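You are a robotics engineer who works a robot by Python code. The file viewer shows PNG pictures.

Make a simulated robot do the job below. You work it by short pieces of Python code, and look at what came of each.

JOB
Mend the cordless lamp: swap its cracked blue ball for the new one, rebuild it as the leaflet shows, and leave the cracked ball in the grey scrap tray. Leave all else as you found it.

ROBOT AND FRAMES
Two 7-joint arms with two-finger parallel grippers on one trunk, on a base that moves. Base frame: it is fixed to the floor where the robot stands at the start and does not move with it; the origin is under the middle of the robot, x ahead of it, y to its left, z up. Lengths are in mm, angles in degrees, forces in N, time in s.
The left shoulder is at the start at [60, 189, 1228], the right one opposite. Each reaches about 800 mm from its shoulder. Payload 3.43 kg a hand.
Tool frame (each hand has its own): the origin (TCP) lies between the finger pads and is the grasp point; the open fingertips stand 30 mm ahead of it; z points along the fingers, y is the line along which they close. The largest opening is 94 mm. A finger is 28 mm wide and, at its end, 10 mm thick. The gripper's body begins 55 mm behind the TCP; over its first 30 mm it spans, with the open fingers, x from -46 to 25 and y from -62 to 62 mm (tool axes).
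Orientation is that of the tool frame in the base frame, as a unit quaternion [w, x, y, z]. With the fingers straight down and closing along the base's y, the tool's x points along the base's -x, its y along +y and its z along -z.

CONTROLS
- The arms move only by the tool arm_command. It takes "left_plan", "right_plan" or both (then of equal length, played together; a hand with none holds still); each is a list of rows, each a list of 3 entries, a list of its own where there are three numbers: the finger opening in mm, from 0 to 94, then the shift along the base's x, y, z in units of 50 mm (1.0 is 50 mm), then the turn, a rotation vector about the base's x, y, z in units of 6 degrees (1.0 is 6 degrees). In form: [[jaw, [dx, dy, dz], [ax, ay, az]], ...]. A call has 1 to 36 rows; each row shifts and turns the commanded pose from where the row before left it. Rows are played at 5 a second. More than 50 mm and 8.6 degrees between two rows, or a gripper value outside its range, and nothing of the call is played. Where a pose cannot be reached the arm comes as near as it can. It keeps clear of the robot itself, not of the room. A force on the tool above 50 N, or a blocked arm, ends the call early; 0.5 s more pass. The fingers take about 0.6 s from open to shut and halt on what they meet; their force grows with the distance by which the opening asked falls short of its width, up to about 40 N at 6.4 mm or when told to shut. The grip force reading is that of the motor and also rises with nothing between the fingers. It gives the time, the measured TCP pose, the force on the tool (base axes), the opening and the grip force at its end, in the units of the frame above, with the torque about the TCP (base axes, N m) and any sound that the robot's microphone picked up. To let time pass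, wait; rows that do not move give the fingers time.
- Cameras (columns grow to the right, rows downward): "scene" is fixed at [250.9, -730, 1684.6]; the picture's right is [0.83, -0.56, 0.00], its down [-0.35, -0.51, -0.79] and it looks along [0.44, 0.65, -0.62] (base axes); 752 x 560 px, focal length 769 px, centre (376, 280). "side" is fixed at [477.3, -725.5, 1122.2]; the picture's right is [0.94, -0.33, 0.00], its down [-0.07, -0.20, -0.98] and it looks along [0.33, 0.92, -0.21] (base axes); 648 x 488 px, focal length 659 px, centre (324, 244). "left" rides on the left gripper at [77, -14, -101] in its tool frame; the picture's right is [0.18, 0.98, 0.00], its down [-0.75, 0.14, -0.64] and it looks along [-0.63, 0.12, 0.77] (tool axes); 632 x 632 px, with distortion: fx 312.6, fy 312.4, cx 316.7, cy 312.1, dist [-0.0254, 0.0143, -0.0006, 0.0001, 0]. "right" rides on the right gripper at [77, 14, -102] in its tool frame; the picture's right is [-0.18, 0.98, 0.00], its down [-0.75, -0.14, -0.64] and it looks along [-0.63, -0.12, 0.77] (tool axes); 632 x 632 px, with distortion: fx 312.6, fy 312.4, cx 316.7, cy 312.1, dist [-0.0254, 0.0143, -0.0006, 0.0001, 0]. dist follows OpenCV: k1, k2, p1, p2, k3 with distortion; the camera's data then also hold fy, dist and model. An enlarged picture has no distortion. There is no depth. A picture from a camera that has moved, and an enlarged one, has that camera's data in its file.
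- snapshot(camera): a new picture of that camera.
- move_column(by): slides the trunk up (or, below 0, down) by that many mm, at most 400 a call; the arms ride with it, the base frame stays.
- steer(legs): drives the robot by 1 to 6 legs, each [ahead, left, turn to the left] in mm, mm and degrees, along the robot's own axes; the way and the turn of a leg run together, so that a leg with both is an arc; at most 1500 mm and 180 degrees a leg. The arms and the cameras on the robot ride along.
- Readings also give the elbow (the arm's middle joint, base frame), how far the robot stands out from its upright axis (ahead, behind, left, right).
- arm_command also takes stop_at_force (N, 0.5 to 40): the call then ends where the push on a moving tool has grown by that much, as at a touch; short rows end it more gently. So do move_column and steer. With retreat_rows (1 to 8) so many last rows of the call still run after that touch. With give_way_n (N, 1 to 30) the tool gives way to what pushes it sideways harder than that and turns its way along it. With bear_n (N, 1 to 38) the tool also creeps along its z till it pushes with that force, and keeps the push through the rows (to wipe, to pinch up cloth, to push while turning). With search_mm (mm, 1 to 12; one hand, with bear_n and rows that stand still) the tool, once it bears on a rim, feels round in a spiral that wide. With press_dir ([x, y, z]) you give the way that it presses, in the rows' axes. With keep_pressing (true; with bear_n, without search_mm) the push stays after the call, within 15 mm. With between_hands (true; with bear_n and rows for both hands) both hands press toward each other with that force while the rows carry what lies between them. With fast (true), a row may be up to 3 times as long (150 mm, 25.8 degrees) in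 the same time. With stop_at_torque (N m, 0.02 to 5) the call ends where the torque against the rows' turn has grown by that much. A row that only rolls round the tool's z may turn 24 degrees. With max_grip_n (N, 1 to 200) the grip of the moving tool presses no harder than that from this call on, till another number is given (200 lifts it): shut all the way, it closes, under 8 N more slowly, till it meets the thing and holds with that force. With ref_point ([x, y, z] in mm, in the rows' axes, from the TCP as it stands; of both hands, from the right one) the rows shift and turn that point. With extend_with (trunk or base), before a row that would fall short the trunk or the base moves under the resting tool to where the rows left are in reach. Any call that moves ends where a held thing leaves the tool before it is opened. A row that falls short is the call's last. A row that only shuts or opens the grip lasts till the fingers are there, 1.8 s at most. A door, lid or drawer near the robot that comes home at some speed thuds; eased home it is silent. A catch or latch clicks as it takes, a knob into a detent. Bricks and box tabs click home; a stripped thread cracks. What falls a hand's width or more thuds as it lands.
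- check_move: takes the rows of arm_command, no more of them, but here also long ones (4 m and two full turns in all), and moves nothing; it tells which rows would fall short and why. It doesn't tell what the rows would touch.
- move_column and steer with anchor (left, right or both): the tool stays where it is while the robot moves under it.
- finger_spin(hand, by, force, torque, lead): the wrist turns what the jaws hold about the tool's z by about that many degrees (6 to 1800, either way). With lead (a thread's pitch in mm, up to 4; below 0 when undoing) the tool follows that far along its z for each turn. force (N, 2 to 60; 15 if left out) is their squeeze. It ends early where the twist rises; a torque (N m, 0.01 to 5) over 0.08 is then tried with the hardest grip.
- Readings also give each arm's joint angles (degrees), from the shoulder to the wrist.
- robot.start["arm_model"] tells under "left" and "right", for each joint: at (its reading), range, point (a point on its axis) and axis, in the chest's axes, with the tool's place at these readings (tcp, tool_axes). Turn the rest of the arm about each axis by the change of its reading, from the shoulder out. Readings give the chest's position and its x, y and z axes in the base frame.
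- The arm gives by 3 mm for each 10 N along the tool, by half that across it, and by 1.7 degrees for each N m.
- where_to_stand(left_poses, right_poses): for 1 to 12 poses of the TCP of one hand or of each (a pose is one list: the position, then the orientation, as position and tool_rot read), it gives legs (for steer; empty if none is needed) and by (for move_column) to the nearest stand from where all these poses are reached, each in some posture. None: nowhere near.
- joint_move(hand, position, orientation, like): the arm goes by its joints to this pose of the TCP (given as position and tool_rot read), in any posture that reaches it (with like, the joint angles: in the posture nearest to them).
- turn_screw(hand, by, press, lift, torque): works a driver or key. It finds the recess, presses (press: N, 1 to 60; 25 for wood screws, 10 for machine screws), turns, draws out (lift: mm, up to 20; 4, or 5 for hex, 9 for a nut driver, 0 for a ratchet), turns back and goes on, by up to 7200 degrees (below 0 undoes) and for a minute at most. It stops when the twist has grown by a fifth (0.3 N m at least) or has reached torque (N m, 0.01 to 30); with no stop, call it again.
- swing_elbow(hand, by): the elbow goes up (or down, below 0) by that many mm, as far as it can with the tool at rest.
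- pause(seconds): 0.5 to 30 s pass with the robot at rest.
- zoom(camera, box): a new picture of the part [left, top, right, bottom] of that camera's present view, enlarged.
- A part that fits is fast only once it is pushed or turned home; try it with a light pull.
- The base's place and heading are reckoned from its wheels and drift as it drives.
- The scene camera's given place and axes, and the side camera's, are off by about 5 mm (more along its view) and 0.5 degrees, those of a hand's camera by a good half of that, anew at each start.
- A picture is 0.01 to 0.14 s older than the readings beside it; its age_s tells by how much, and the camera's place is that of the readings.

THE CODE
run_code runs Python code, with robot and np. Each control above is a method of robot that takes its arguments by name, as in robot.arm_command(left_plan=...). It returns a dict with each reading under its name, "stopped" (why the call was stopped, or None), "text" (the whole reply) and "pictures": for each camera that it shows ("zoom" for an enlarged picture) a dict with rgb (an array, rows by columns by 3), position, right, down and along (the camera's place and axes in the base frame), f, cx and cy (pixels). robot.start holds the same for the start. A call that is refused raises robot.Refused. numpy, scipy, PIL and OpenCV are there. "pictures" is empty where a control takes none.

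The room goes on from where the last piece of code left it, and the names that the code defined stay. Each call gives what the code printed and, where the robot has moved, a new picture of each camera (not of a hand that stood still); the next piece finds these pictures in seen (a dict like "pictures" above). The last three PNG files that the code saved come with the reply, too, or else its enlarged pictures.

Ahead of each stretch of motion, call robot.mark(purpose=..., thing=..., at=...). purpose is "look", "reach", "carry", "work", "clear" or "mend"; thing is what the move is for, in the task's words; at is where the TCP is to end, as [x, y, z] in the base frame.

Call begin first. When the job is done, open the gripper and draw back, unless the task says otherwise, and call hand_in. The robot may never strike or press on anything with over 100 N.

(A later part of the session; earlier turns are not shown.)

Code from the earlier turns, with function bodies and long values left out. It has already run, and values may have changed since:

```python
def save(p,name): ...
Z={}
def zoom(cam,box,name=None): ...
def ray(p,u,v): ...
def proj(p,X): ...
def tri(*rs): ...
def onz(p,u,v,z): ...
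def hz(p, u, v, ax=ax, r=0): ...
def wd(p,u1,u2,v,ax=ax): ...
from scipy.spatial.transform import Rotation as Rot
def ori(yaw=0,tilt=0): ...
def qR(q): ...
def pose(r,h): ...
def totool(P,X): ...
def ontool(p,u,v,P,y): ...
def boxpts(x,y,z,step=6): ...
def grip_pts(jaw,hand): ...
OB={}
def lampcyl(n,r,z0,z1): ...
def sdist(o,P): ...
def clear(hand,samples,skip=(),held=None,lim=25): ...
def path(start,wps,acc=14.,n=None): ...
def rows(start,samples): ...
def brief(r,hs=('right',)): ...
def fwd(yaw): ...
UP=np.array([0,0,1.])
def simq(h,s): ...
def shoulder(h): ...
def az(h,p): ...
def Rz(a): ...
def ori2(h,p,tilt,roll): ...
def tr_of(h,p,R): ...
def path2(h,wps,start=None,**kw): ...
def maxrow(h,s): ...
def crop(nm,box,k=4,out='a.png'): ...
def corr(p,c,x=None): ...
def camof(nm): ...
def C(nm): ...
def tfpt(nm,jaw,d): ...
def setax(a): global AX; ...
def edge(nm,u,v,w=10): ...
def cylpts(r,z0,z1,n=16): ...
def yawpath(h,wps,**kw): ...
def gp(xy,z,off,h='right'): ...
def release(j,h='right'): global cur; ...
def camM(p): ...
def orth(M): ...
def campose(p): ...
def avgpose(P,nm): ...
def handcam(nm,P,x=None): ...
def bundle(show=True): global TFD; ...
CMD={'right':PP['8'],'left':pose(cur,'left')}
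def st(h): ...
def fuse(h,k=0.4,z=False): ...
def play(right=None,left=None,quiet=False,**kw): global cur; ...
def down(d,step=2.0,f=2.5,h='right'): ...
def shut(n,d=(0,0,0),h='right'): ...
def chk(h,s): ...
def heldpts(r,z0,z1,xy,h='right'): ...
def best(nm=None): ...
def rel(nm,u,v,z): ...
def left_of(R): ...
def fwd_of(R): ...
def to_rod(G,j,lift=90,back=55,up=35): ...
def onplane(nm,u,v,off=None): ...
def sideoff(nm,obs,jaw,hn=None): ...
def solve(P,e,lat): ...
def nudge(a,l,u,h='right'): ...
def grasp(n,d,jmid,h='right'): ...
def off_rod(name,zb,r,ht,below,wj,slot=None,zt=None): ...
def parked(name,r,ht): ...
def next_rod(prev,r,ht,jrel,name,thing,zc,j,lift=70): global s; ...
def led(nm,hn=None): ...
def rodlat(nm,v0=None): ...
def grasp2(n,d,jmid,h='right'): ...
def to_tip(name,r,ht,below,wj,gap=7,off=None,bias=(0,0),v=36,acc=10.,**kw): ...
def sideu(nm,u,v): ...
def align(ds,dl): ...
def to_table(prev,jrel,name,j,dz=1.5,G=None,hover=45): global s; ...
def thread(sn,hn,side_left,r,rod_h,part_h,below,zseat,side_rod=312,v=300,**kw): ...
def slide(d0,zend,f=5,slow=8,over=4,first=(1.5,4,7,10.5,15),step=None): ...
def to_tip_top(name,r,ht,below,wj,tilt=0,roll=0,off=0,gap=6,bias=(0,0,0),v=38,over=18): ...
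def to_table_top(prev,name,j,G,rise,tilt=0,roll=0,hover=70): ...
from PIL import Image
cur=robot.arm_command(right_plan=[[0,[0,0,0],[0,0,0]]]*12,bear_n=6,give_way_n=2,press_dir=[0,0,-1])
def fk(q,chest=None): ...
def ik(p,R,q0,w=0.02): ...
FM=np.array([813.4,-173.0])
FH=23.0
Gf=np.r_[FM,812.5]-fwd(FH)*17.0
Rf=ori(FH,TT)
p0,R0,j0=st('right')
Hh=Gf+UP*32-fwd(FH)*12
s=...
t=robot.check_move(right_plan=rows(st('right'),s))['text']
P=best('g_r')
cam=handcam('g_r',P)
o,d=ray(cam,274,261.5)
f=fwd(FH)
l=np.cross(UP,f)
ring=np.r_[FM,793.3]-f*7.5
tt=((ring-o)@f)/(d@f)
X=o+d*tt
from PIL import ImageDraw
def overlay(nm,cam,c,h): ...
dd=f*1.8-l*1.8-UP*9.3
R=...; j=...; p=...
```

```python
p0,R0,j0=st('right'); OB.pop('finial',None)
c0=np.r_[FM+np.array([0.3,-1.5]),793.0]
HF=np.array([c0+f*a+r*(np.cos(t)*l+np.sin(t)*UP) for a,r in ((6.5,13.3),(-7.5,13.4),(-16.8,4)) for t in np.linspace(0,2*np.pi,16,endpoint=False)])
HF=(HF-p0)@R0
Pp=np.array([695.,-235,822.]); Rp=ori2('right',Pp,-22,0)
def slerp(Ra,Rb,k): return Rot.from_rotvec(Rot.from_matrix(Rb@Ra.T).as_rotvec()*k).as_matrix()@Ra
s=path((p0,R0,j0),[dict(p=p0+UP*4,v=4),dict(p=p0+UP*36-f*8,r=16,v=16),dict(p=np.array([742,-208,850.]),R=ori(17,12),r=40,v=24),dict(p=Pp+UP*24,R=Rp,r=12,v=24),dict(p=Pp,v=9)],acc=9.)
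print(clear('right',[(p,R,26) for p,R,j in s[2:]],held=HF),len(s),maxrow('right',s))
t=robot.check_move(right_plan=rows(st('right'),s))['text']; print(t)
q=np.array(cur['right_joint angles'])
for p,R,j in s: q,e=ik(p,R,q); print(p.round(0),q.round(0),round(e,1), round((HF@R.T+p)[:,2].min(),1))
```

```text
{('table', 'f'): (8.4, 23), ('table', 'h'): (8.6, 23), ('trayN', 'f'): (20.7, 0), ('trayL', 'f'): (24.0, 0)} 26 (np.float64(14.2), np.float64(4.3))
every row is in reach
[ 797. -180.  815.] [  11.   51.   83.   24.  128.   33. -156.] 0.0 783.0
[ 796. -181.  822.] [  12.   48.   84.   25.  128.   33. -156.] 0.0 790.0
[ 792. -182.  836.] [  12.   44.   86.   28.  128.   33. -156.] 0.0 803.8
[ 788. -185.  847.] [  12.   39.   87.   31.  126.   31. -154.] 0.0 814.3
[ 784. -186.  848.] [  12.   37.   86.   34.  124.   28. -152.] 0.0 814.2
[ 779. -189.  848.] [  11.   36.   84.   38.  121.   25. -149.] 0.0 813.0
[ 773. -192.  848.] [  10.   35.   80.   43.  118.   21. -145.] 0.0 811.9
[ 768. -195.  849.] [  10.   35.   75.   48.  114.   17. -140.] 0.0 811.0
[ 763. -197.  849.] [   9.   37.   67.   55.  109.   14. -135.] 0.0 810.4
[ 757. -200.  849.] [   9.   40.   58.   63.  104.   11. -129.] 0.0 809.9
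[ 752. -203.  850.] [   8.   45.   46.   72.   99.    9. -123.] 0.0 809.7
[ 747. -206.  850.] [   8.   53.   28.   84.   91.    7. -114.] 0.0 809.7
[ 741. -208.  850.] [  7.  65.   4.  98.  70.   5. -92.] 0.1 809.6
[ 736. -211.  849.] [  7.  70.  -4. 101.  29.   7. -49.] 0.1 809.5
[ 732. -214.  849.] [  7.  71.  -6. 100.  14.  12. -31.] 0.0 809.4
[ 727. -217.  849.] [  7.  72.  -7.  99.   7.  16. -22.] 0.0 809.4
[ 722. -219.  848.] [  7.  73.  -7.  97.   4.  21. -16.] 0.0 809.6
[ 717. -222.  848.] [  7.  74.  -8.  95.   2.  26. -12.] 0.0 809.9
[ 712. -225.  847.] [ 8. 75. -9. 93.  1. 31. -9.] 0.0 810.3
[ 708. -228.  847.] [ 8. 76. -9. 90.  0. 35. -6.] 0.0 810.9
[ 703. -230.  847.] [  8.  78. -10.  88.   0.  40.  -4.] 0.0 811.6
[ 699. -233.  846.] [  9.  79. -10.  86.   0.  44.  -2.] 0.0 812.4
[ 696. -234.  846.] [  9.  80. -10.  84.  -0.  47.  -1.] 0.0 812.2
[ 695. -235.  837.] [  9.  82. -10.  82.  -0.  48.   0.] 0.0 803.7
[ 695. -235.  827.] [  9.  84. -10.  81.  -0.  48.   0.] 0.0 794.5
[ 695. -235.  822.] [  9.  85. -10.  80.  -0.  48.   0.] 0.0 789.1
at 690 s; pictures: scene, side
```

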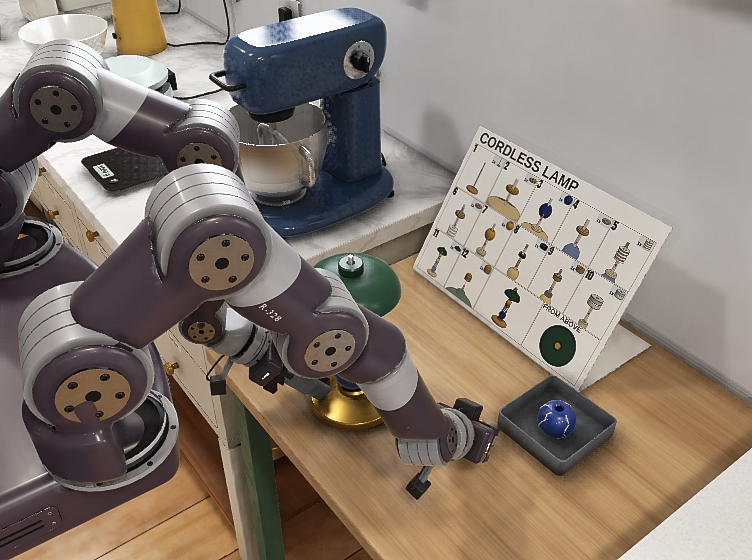

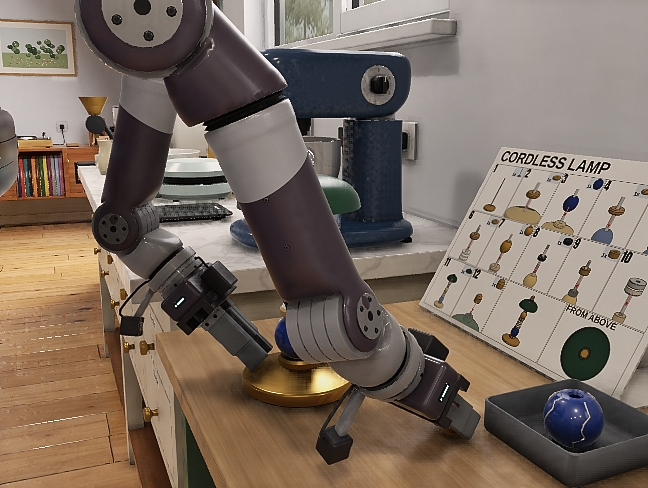

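```python
def lean(R,a): return Rot.from_rotvec(fwd(-4)*np.radians(a)).as_matrix()@R
s=path((p0,R0,j0),[dict(p=p0+UP*4,v=4),dict(p=p0+UP*38-f*4,r=16,v=16),dict(p=np.array([778,-196,852.]),R=lean(ori(13,25),11),r=40,v=21),dict(p=np.array([742,-215,852.]),R=lean(ori(2,0),11),r=40,v=22),dict(p=Pp+UP*24,R=Rp,r=12,v=24),dict(p=Pp,v=9)],acc=9.)
cc=clear('right',[(p,R,26) for p,R,j in s[2:]],held=HF);print(cc,len(s),maxrow('right',s))
t=robot.check_move(right_plan=rows(st('right'),s))['text']; print(t)
q=np.array(cur['right_joint angles']);Q=[]
for p,R,j in s: q,e=ik(p,R,q); Q.append(q)
Q=np.array(Q); print(Q[:,5].min(),np.abs(np.diff(Q,axis=0)).max(0),Q[:,6].min())
if t.startswith('every row') and Q[:,5].min()>11 and min(v[0] for v in cc.values())>5:
    robot.mark(purpose='mend',thing='finial',at=list(Pp)); play(right=s)
    zoom('right',[231,170,401,340],'g_r3'); u,v=proj(corr(seen['side'],'side') if 'side' in seen else C('S0side'),np.r_[Pp[:2],795]); print(u,v)
    zoom('side',[int(u)-55,min(int(v)-45,405),int(u)+55,min(int(v)+38,488)],'g_s3')
```

```text
{('table', 'f'): (8.4, 24), ('table', 'h'): (8.6, 24), ('trayN', 'f'): (18.8, 0), ('trayL', 'f'): (22.1, 0), ('trayN', 'h'): (22.7, 0), ('trayL', 'h'): (24.1, 0)} 27 (np.float64(14.2), np.float64(4.3))
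every row is in reach
16.812992936896535 [ 0.31  4.45  8.96  5.97 12.94  4.12 14.12] -156.38166005384727
right off [ 1.7 -0.7  0.4]
right p [ 696.7 -235.7  822.4] yaw -8.7 tilt 21.9 roll 0.2 F [0.5, -0.3, -1.2] T [0.01, 0.0, -0.02] w 25.7 gf 39.4 q [9.4, 78.4, 1.3, 74.2, 0.1, 47.9, -0.3]
t 695.7 stopped None chest [247.2, 12.2, 1215.8] ["right joints allow a turn about the tool's z of: [170.0, -170.0]"]
376.0991281262144 468.4394128552666
at 696 s; pictures: scene, right, side, g_r3.png, g_s3.png
```

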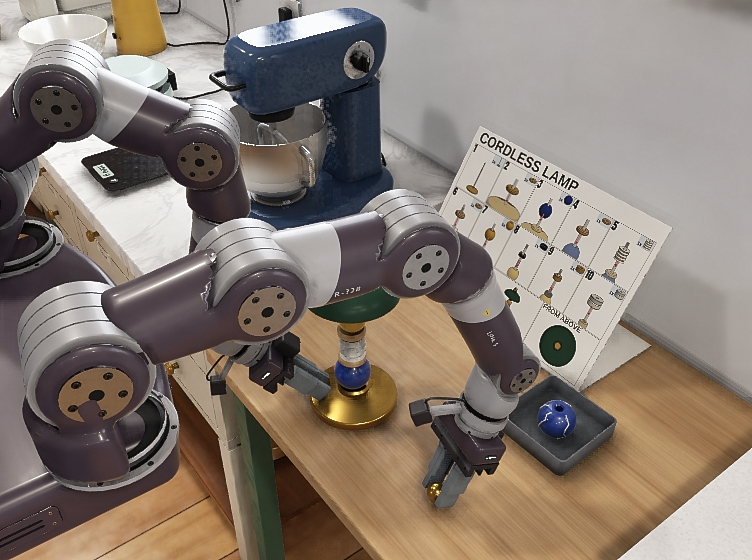

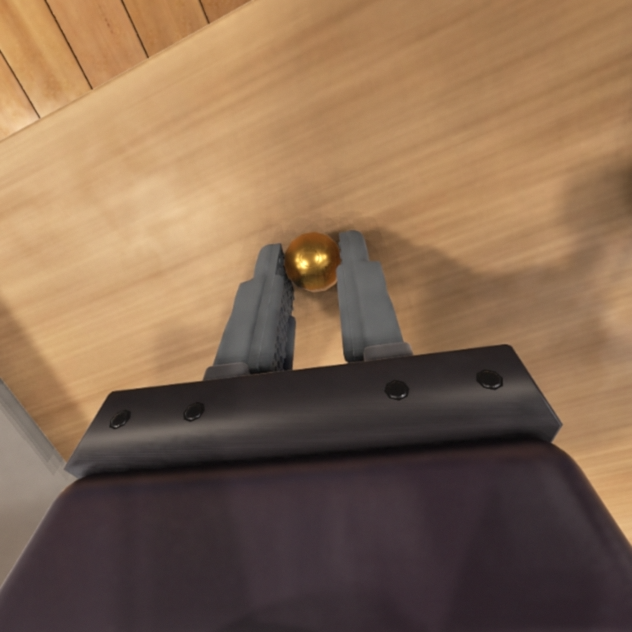

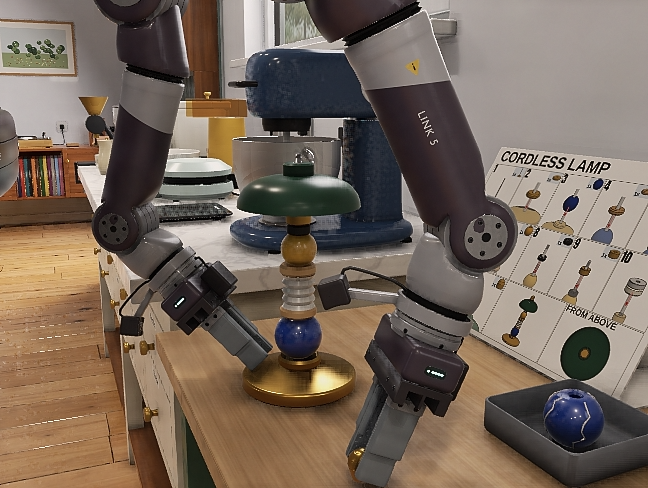

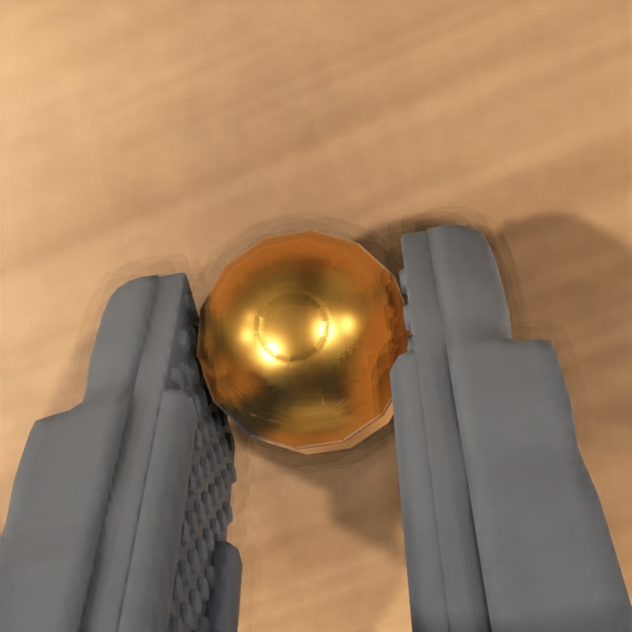

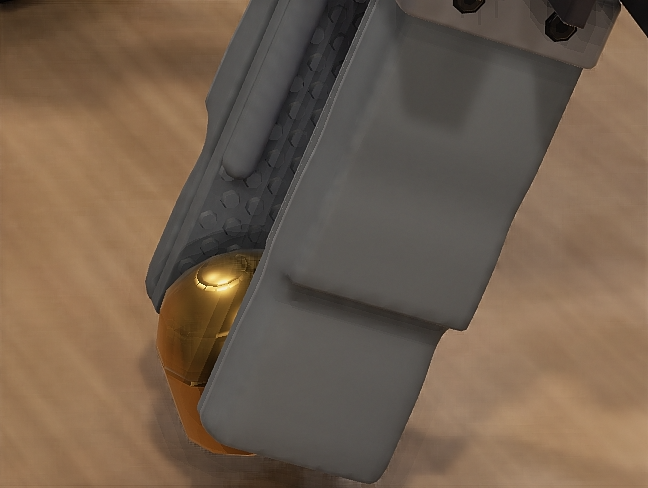

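```python
robot.mark(purpose='mend',thing='finial',at=[696,-235.5,813])
p,R,j=st('right')
play(right=[(p-UP*d,R,j) for d in (2.5,5,6.5,7.7,8.7,9.7,10.7,11.7)],stop_at_force=2.5)
if cur['stopped']:
    release(42); brief(cur)
zoom('right',[231,170,401,340],'g_r4'); zoom('side',[321,405,431,488],'g_s4')
```

```text
right off [-0.08  0.08  3.84]
right p [ 695.6 -235.2  814.3] yaw -8.6 tilt 21.9 roll 0.2 F [0.8, 0.0, -0.4] T [-0.02, -0.03, 0.03] w 25.7 gf 39.5 q [9.4, 79.8, 1.4, 73.0, 0.1, 47.8, -0.3]
t 697.6 stopped stopped in row 7 (right hand): the force on the tool changed by as much as was asked; the commanded pose now lies on the row's line, as far along as the tool got chest [247.1, 12.2, 1215.8] ["right joints allow a turn about the tool's z of: [170.0, -170.0]", "stopped in row 7 (right hand): the force on the tool changed by as much as was asked; the commanded pose now lies on the row's line, as far along as the tool got"]
right p [ 695.2 -235.1  814.6] yaw -8.6 tilt 22.0 roll 0.3 F [0.5, 0.0, 0.3] T [0.03, 0.0, -0.01] w 41.8 gf 0.0 q [9.4, 79.7, 1.4, 73.1, 0.2, 47.8, -0.4]
t 698.1 stopped None chest [247.0, 12.2, 1215.8] ["right joints allow a turn about the tool's z of: [170.0, -170.0]"]
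at 698 s; pictures: scene, right, side, g_r4.png, g_s4.png
```

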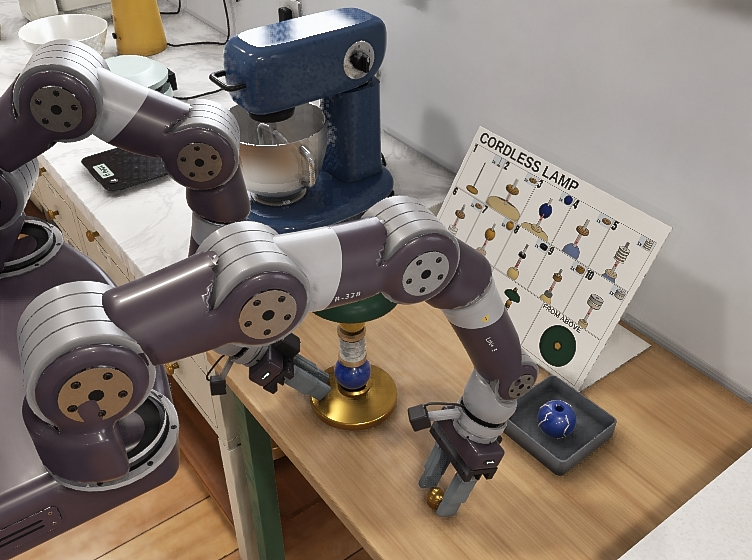

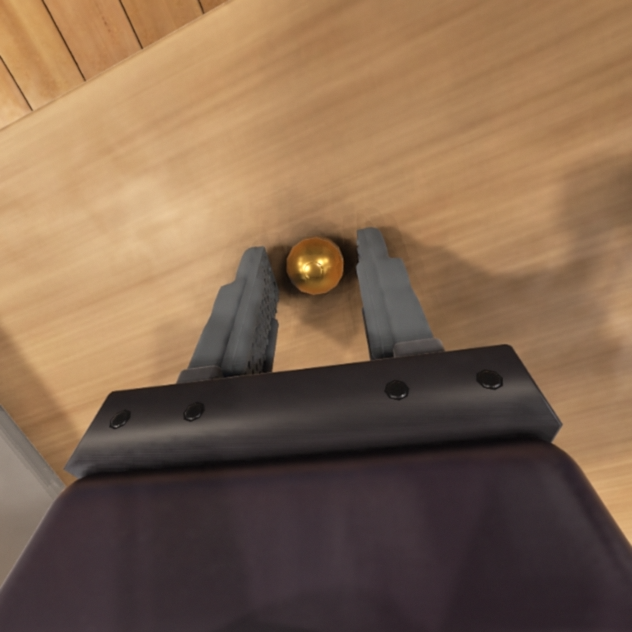

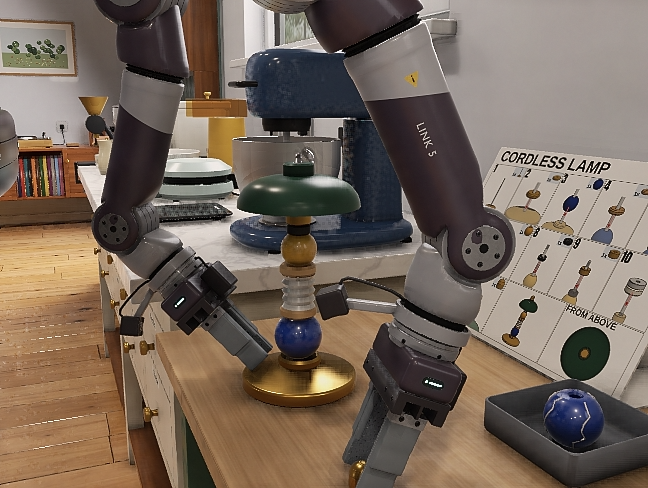

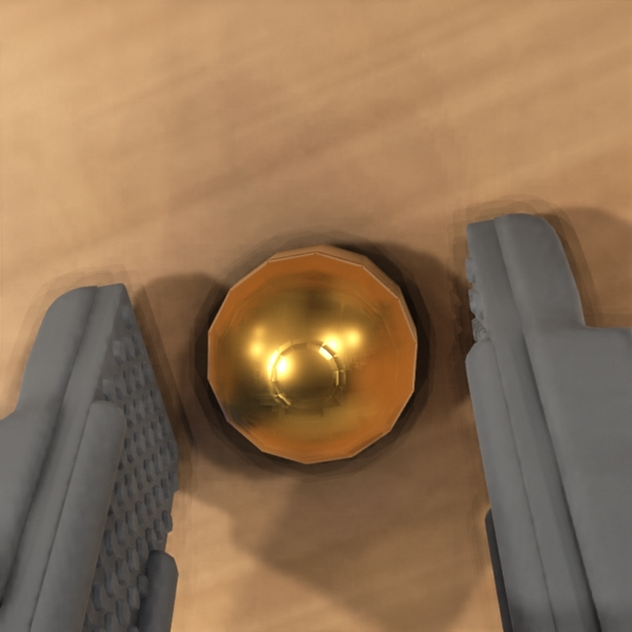

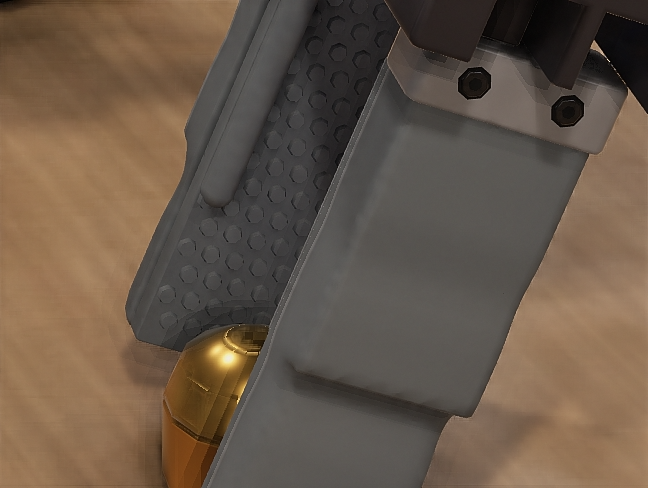

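```python
X1,_=rel('g_r4',312.5,358,793.7); X2,_=rel('g_r4',309,376,803.5)
FX=(X1[:2]+X2[:2])/2
p0,R0,j0=st('right'); G=np.r_[FX,812.8]
OB['finial']=('cyl',FX[0],FX[1],13.5,780,803.5)
s=path2('right',[dict(p=(p0+G)/2+UP*4,t=-11,r=40,v=24),dict(p=G,t=0,o=0,v=24)],acc=10.)
print(clear('right',s),len(s),maxrow('right',s))
t=robot.check_move(right_plan=rows(st('right'),s))['text']; print(t)
if t.startswith('every row'):
    robot.mark(purpose='mend',thing='finial',at=list(G)); play(right=s)
    zoom('right',[241,190,391,340],'g_r5'); zoom('side',[321,405,431,488],'g_s5')
```

```text
world [ 684.28 -232.71  793.7 ] ahead -11.47 left 0.62
world [ 684.76 -232.62  803.5 ] ahead -11.00 left 0.79
{('table', 'f'): (1.0, 0), ('finial', 'f'): (6.7, 0)} 8 (np.float64(2.3), np.float64(3.9))
every row is in reach
right off [1.38 1.06 0.2 ]
right p [ 685.9 -231.6  813. ] yaw -8.5 tilt 0.3 roll -0.2 F [0.3, 0.4, 1.1] T [0.0, 0.01, 0.02] w 41.8 gf 0.1 q [9.0, 65.6, 12.1, 93.7, -1.6, 8.8, 1.6]
t 700.1 stopped None chest [246.8, 12.2, 1215.8] ["right joints allow a turn about the tool's z of: [170.0, -170.0]"]
at 700 s; pictures: scene, right, side, g_r5.png, g_s5.png
```

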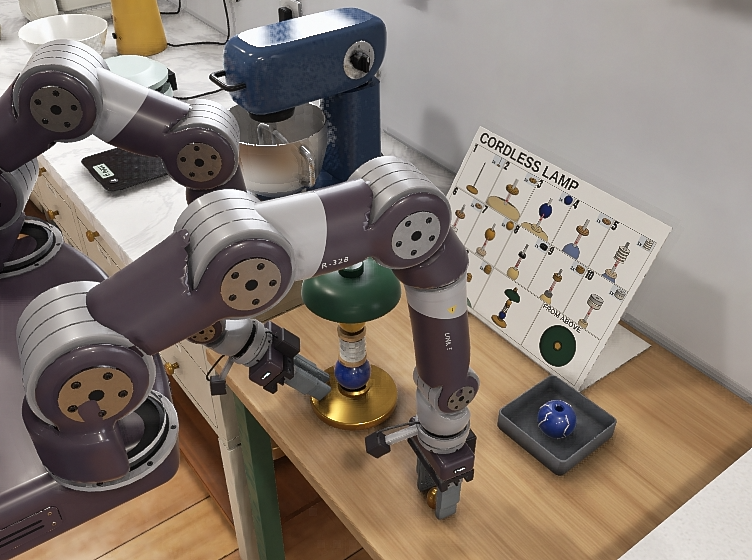

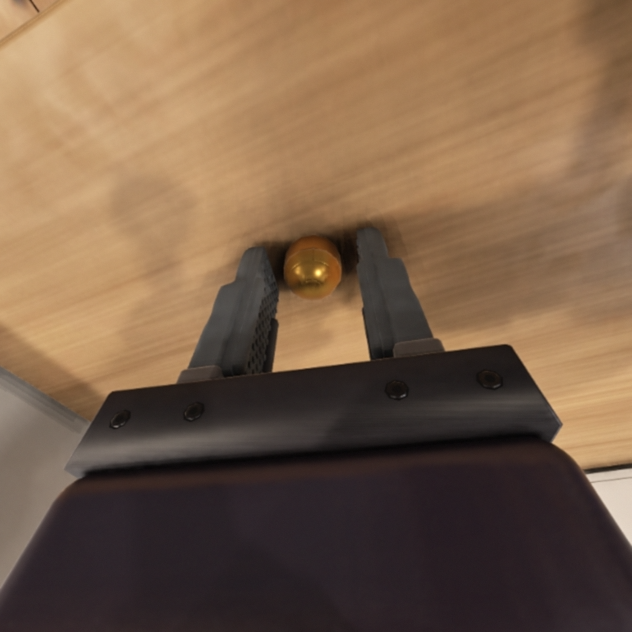

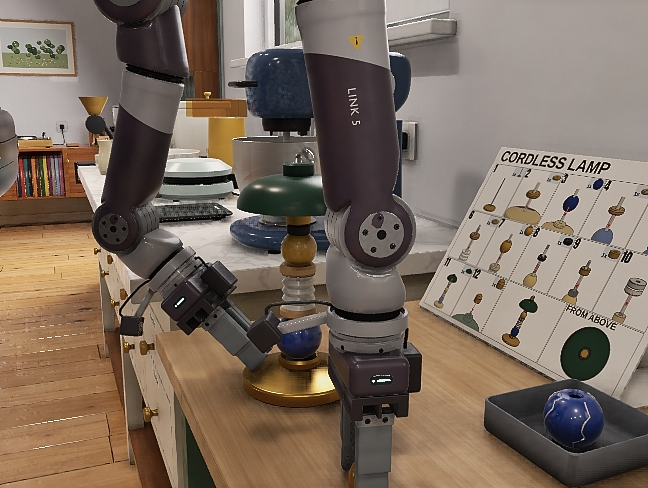

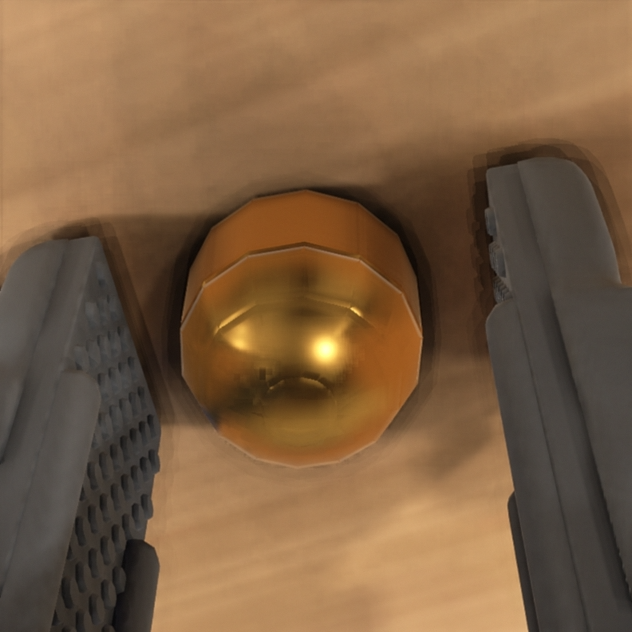

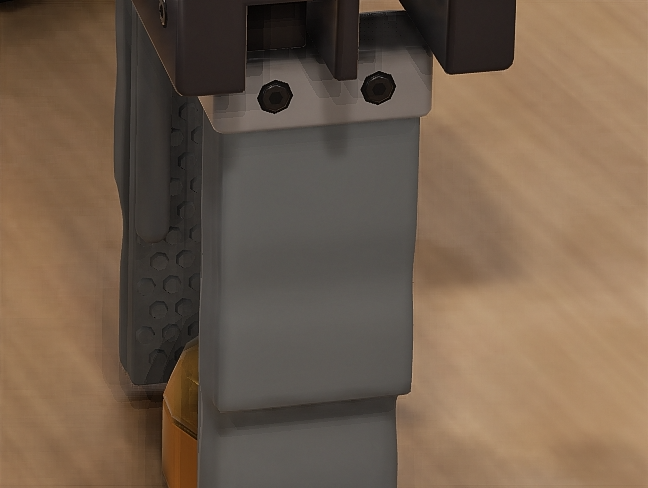

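```python
X1,d1=rel('g_r5',302,355,793.7); X2,d2=rel('g_r5',304,403,803.5)
d=(d1+d2)/2; d[2]=-0.2; d[:2]*=0.8; print(d)
p,R,j=st('right'); robot.mark(purpose='mend',thing='finial',at=list(p+d))
play(right=[(p+d,R,36),(p+d,R,30),(p+d,R,22),(p+d,R,0.),(p+d,R,0.)],max_grip_n=200)
zoom('right',[241,190,391,340],'g_r6')
```

```text
world [ 683.84 -232.21  793.7 ] ahead -1.74 left -0.83
world [ 683.49 -231.74  803.5 ] ahead -2.15 left -0.41
[-1.61 -0.26 -0.2 ]
right off [-2.26  0.8  -1.98]
right p [ 681.2 -231.7  810.7] yaw -8.5 tilt 0.3 roll -0.3 F [0.8, 0.1, 0.6] T [-0.03, 0.01, -0.06] w 25.6 gf 39.2 q [9.1, 65.3, 12.5, 94.4, -2.6, 7.8, 2.6]
t 702.0 stopped None chest [246.9, 12.2, 1215.8] ["right joints allow a turn about the tool's z of: [170.0, -170.0]"]
at 702 s; pictures: scene, right, side, g_r6.png
```

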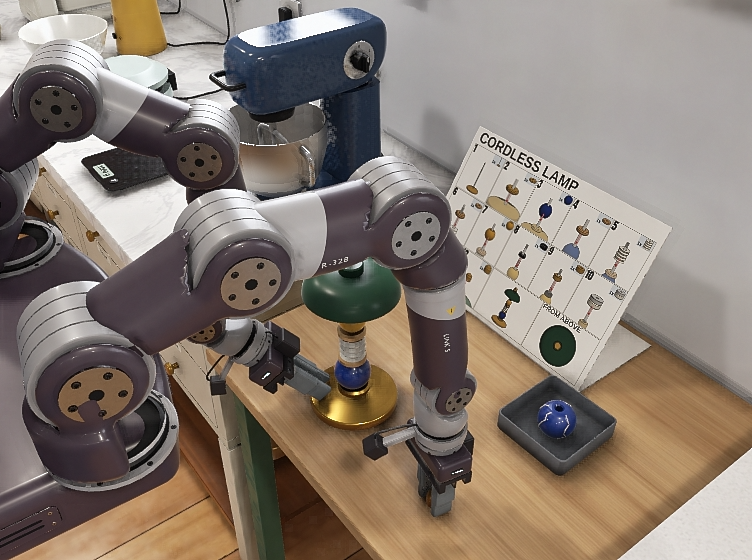

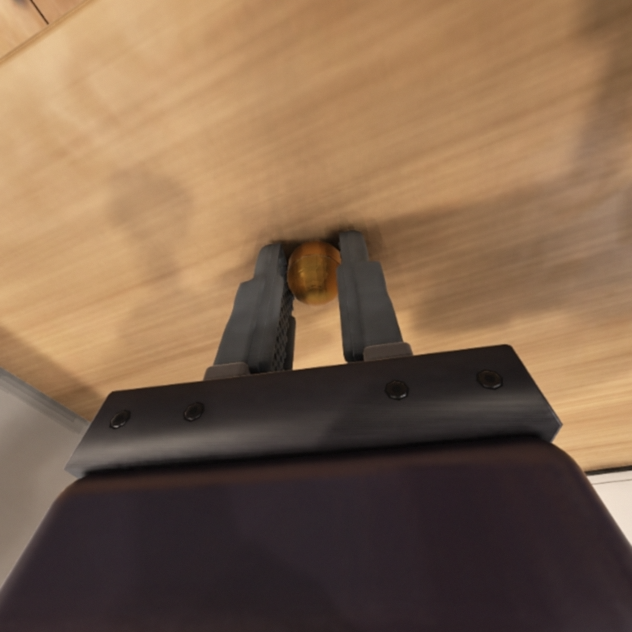

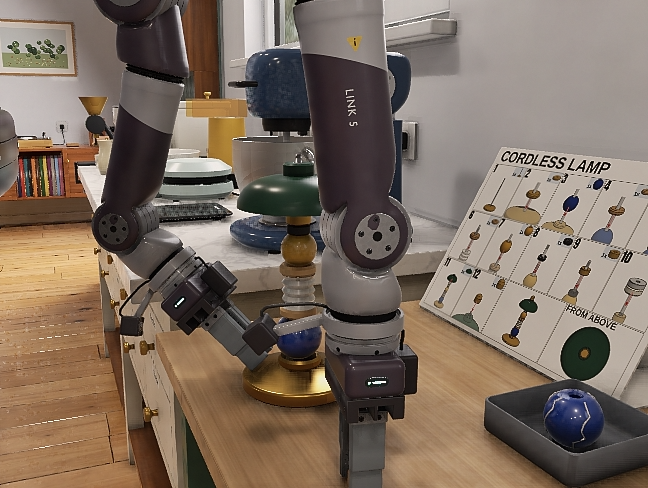

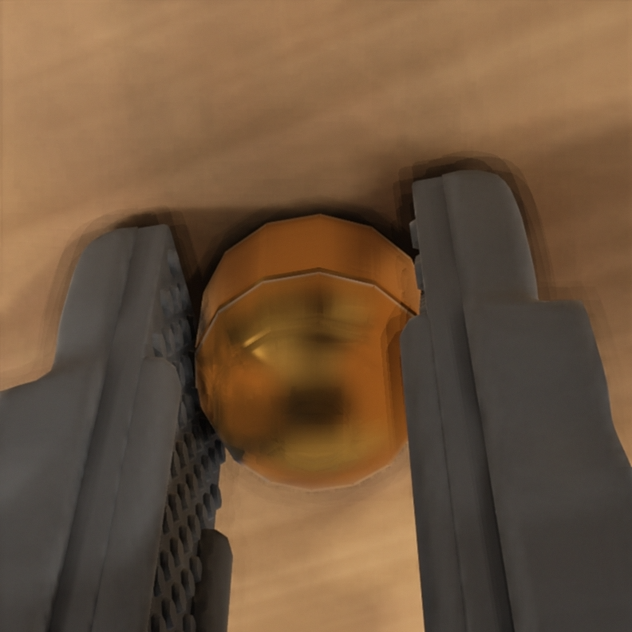

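```python
X1,d1=rel('g_r6',316,380,793.7); P=best('g_r6'); belowF=P[0][2]-780.0; offF=float(d1@fwd_of(P[1])); print(belowF,offF)
ok=to_tip_top('finial',13.7,23.5,belowF,26,tilt=0,roll=0,off=offF,gap=6,over=16,v=32)
if ok:
    zoom('side',[255,110,345,178],'p89_s'); zoom('right',[241,160,391,310],'p89_r'); zoom('scene',[310,215,390,275],'p89_c')
```

```text
world [ 683.18 -232.58  793.7 ] ahead 1.11 left 0.19
31.62798736132561 1.114098090680413
[ 694.94   -1.11 1099.13] {('table', 'h'): (3.2, 0), ('table', 'f'): (4.9, 0), ('rod', 'h'): (10.5, 18), ('rod', 'f'): (11.1, 18), ('hub', 'h'): (16.0, 18), ('hub', 'f'): (17.6, 18)}
every row is in reach 19 (np.float64(31.3), np.float64(4.1))
right off [ 0.16 -1.89  1.57]
right p [ 695.1   -3.  1100.7] yaw 24.0 tilt 0.2 roll -0.1 F [0.3, 0.4, -1.1] T [-0.04, 0.01, -0.04] w 25.6 gf 40.1 q [-23.6, 32.6, 0.3, 99.6, -0.3, 47.4, 0.3]
t 706.1 stopped None chest [247.1, 13.6, 1214.9] ["right joints allow a turn about the tool's z of: [170.0, -170.0]"]
at 706 s; pictures: scene, right, side, p89_s.png, p89_r.png, p89_c.png
```

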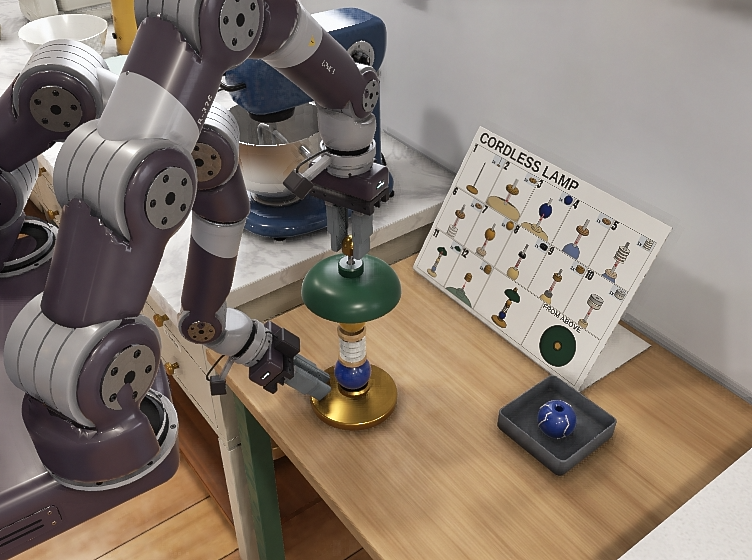

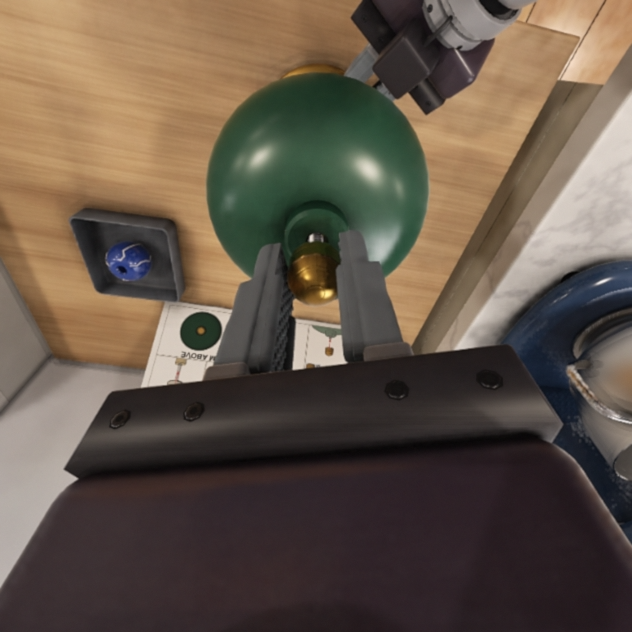

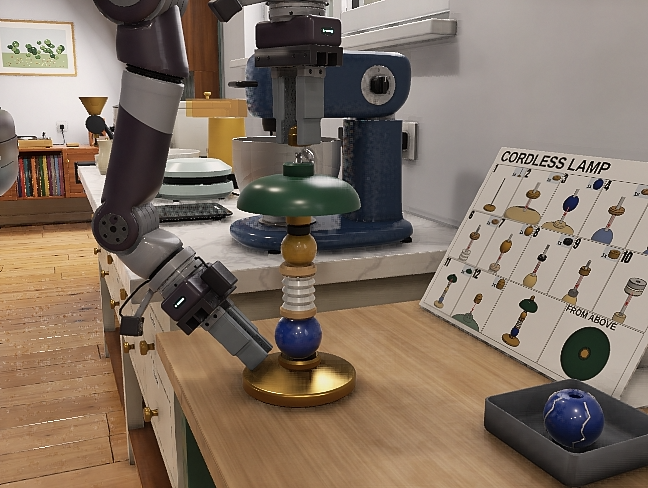

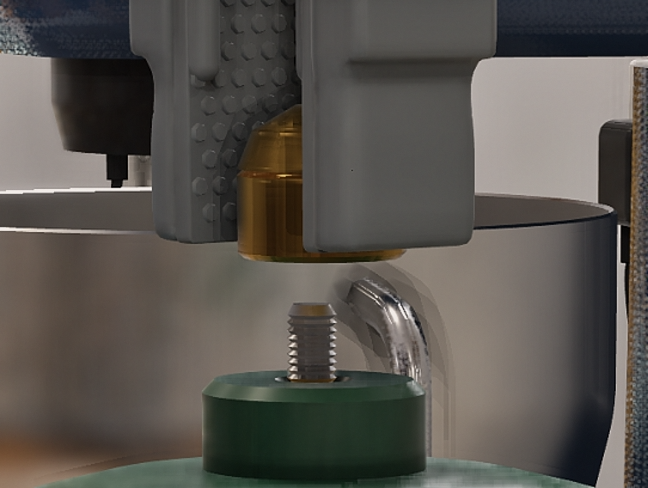

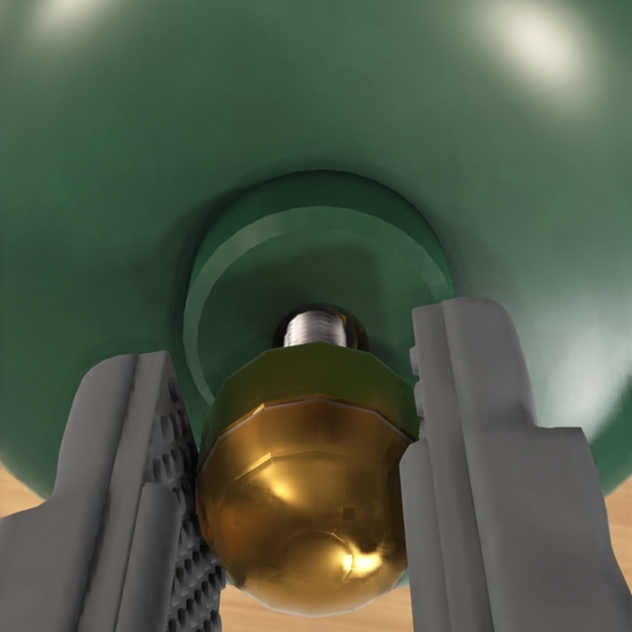

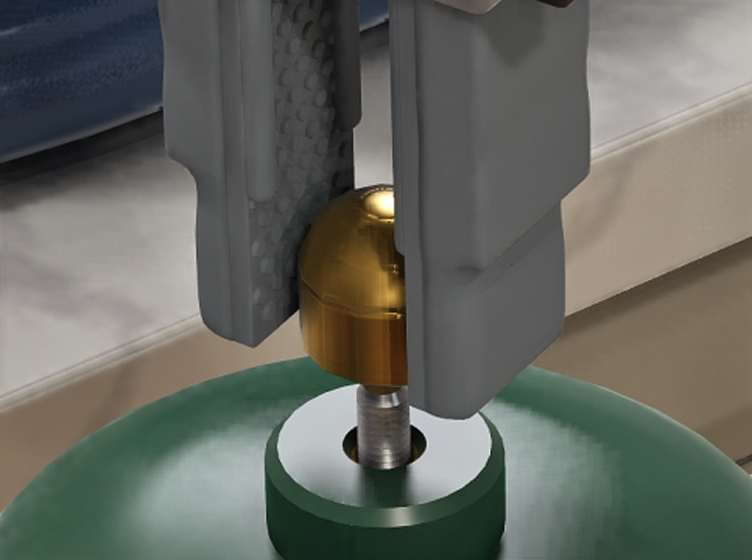

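```python
sr=sideu('p89_s',312,304); sf=sideu('p89_s',321.7,259); sh=sideu('p89_s',314,380); print(sr,sf,sh)
P=best('p89_r'); print(P[0],CMD['right'][0])
Xr,dr=rel('p89_r',316,340,1050.5); Xf,df=rel('p89_r',316,507,sf[1]+13.7)
dl=float((dr-df)@left_of(P[1])); a,dl=align(sr[0]-sf[0],dl)
print('by hand cam ahead',(dr-df)@fwd_of(P[1]))
print('scene',onz(C('p89_c'),383,203,sf[1]+23.5)[:2]-onz(C('p89_c'),384,444,1050.3)[:2])
```

```text
(np.float64(0.2806963249660412), np.float64(1061.7061022101414)) (np.float64(1.8800007396587444), np.float64(1068.8268287540561)) (np.float64(0.5078215725434901), np.float64(1049.6085374024972))
[ 694.92   -2.07 1100.52] [ 695.     -1.87 1099.76]
world [ 692.41   -2.35 1050.5 ] ahead -2.41 left 0.77
world [ 696.02   -1.37 1082.53] ahead 1.29 left 0.19
rod is ahead -1.61 left 0.58 of the part
by hand cam ahead -3.693076387418462
scene [1.91 1.6 ]
at 706 s; pictures: none, as the robot has not moved
```

```python
p,R,j=st('right'); q=p+nudge(-1.6,0.4,0)
robot.mark(purpose='carry',thing='finial',at=[q[0],q[1],1087.7])
zs=[q[2]-d for d in (1,3,5,6.5,8,9.5,11,12.2,13.4,14.6)]
play(right=[(np.r_[q[:2],z],R,j) for z in zs],stop_at_force=3.5)
zoom('side',[255,110,345,178],'p90_s'); zoom('right',[241,160,391,310],'p90_r')
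```

```text
right off [1.02 0.86 4.84]
right p [ 694.4   -1.3 1090. ] yaw 24.0 tilt 0.3 roll -0.2 F [1.5, -2.7, -0.7] T [-0.02, -0.09, -0.01] w 25.6 gf 39.4 q [-23.8, 33.0, 1.2, 100.2, -0.4, 45.4, 0.6]
t 708.2 stopped stopped in row 8 (right hand): the force on the tool changed by as much as was asked; the commanded pose now lies on the row's line, as far along as the tool got chest [247.3, 13.4, 1214.9] ["right joints allow a turn about the tool's z of: [170.0, -170.0]", "stopped in row 8 (right hand): the force on the tool changed by as much as was asked; the commanded pose now lies on the row's line, as far along as the tool got"]
at 708 s; pictures: scene, right, side, p90_s.png, p90_r.png
```

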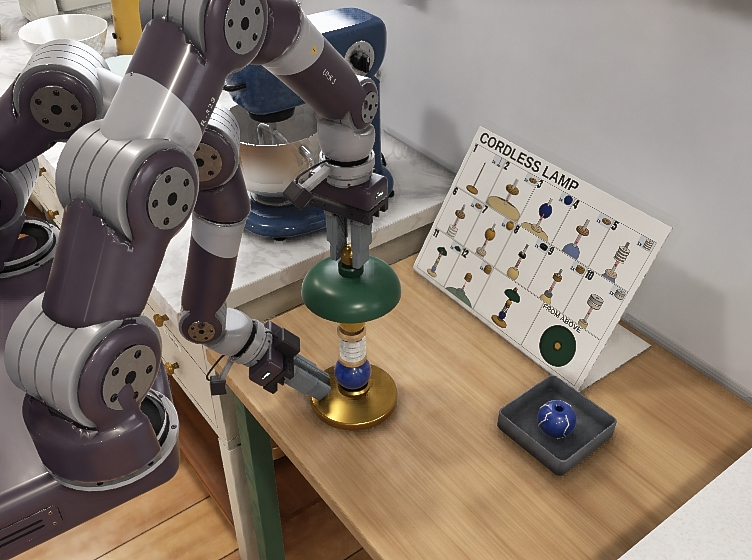

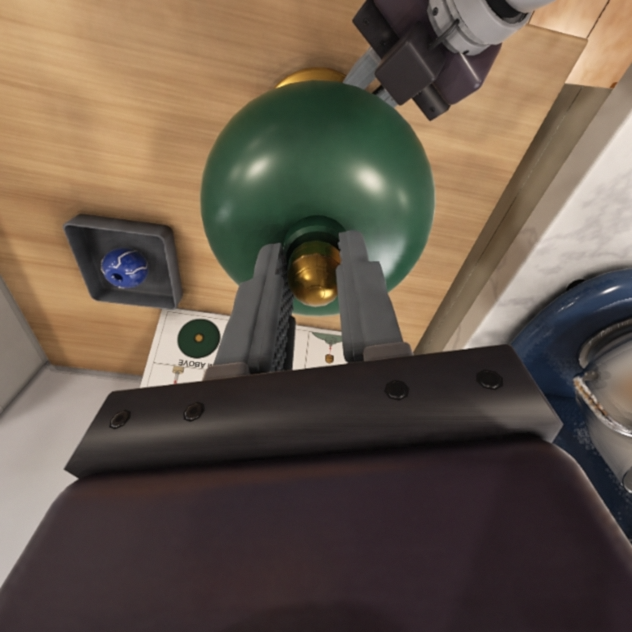

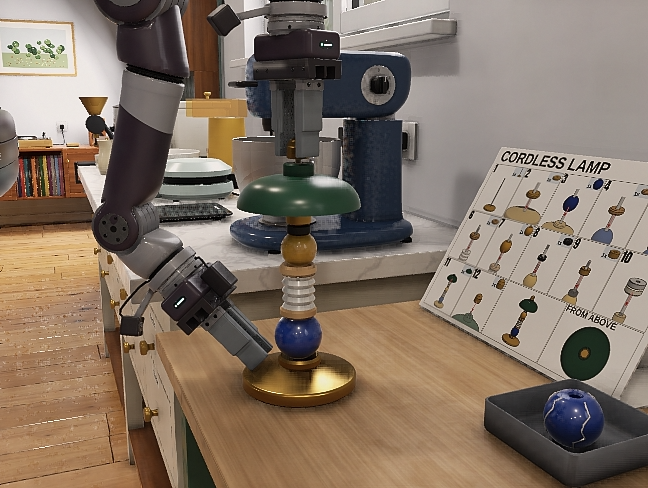

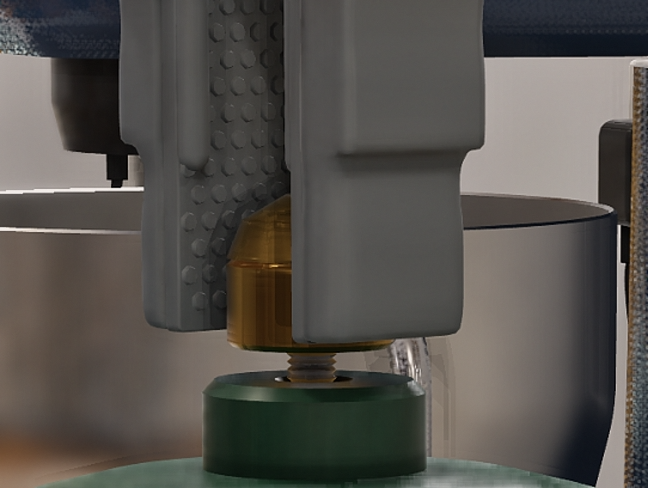

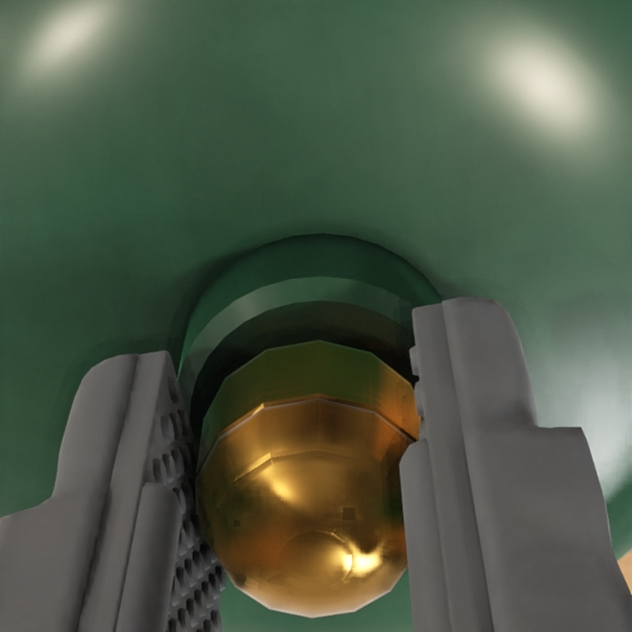

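```python
robot.mark(purpose='work',thing='finial',at=[694.4,-1.3,1084.5])
cur=robot.finger_spin(hand='right',by=1700,force=15,torque=0.25,lead=1.25)
brief(cur,('right','left'))
zoom('side',[255,110,345,178],'p91_s'); zoom('right',[241,160,391,310],'p91_r')
```

```text
right p [ 695.9   -0.6 1086.8] yaw -125.8 tilt 0.8 roll 0.4 F [-0.6, -0.1, -0.2] T [-0.01, 0.0, -0.03] w 41.0 gf 0.1 q [-23.8, 24.6, 20.4, 87.3, -0.8, 48.2, 150.8]
left p [637.2  31.8 829.5] yaw -28.0 tilt 45.7 roll 0.0 F [-2.1, 0.4, 13.5] T [-0.15, -0.04, -0.03] w 16.1 gf 0.1 q [-27.7, 48.5, 57.5, 88.5, -0.6, -60.1, -0.3]
t 768.3 stopped None chest [246.9, 13.6, 1214.9] ['fingers rolled: 1050.0', 'strokes: 7']
at 768 s; pictures: scene, right, side, p91_s.png, p91_r.png
```

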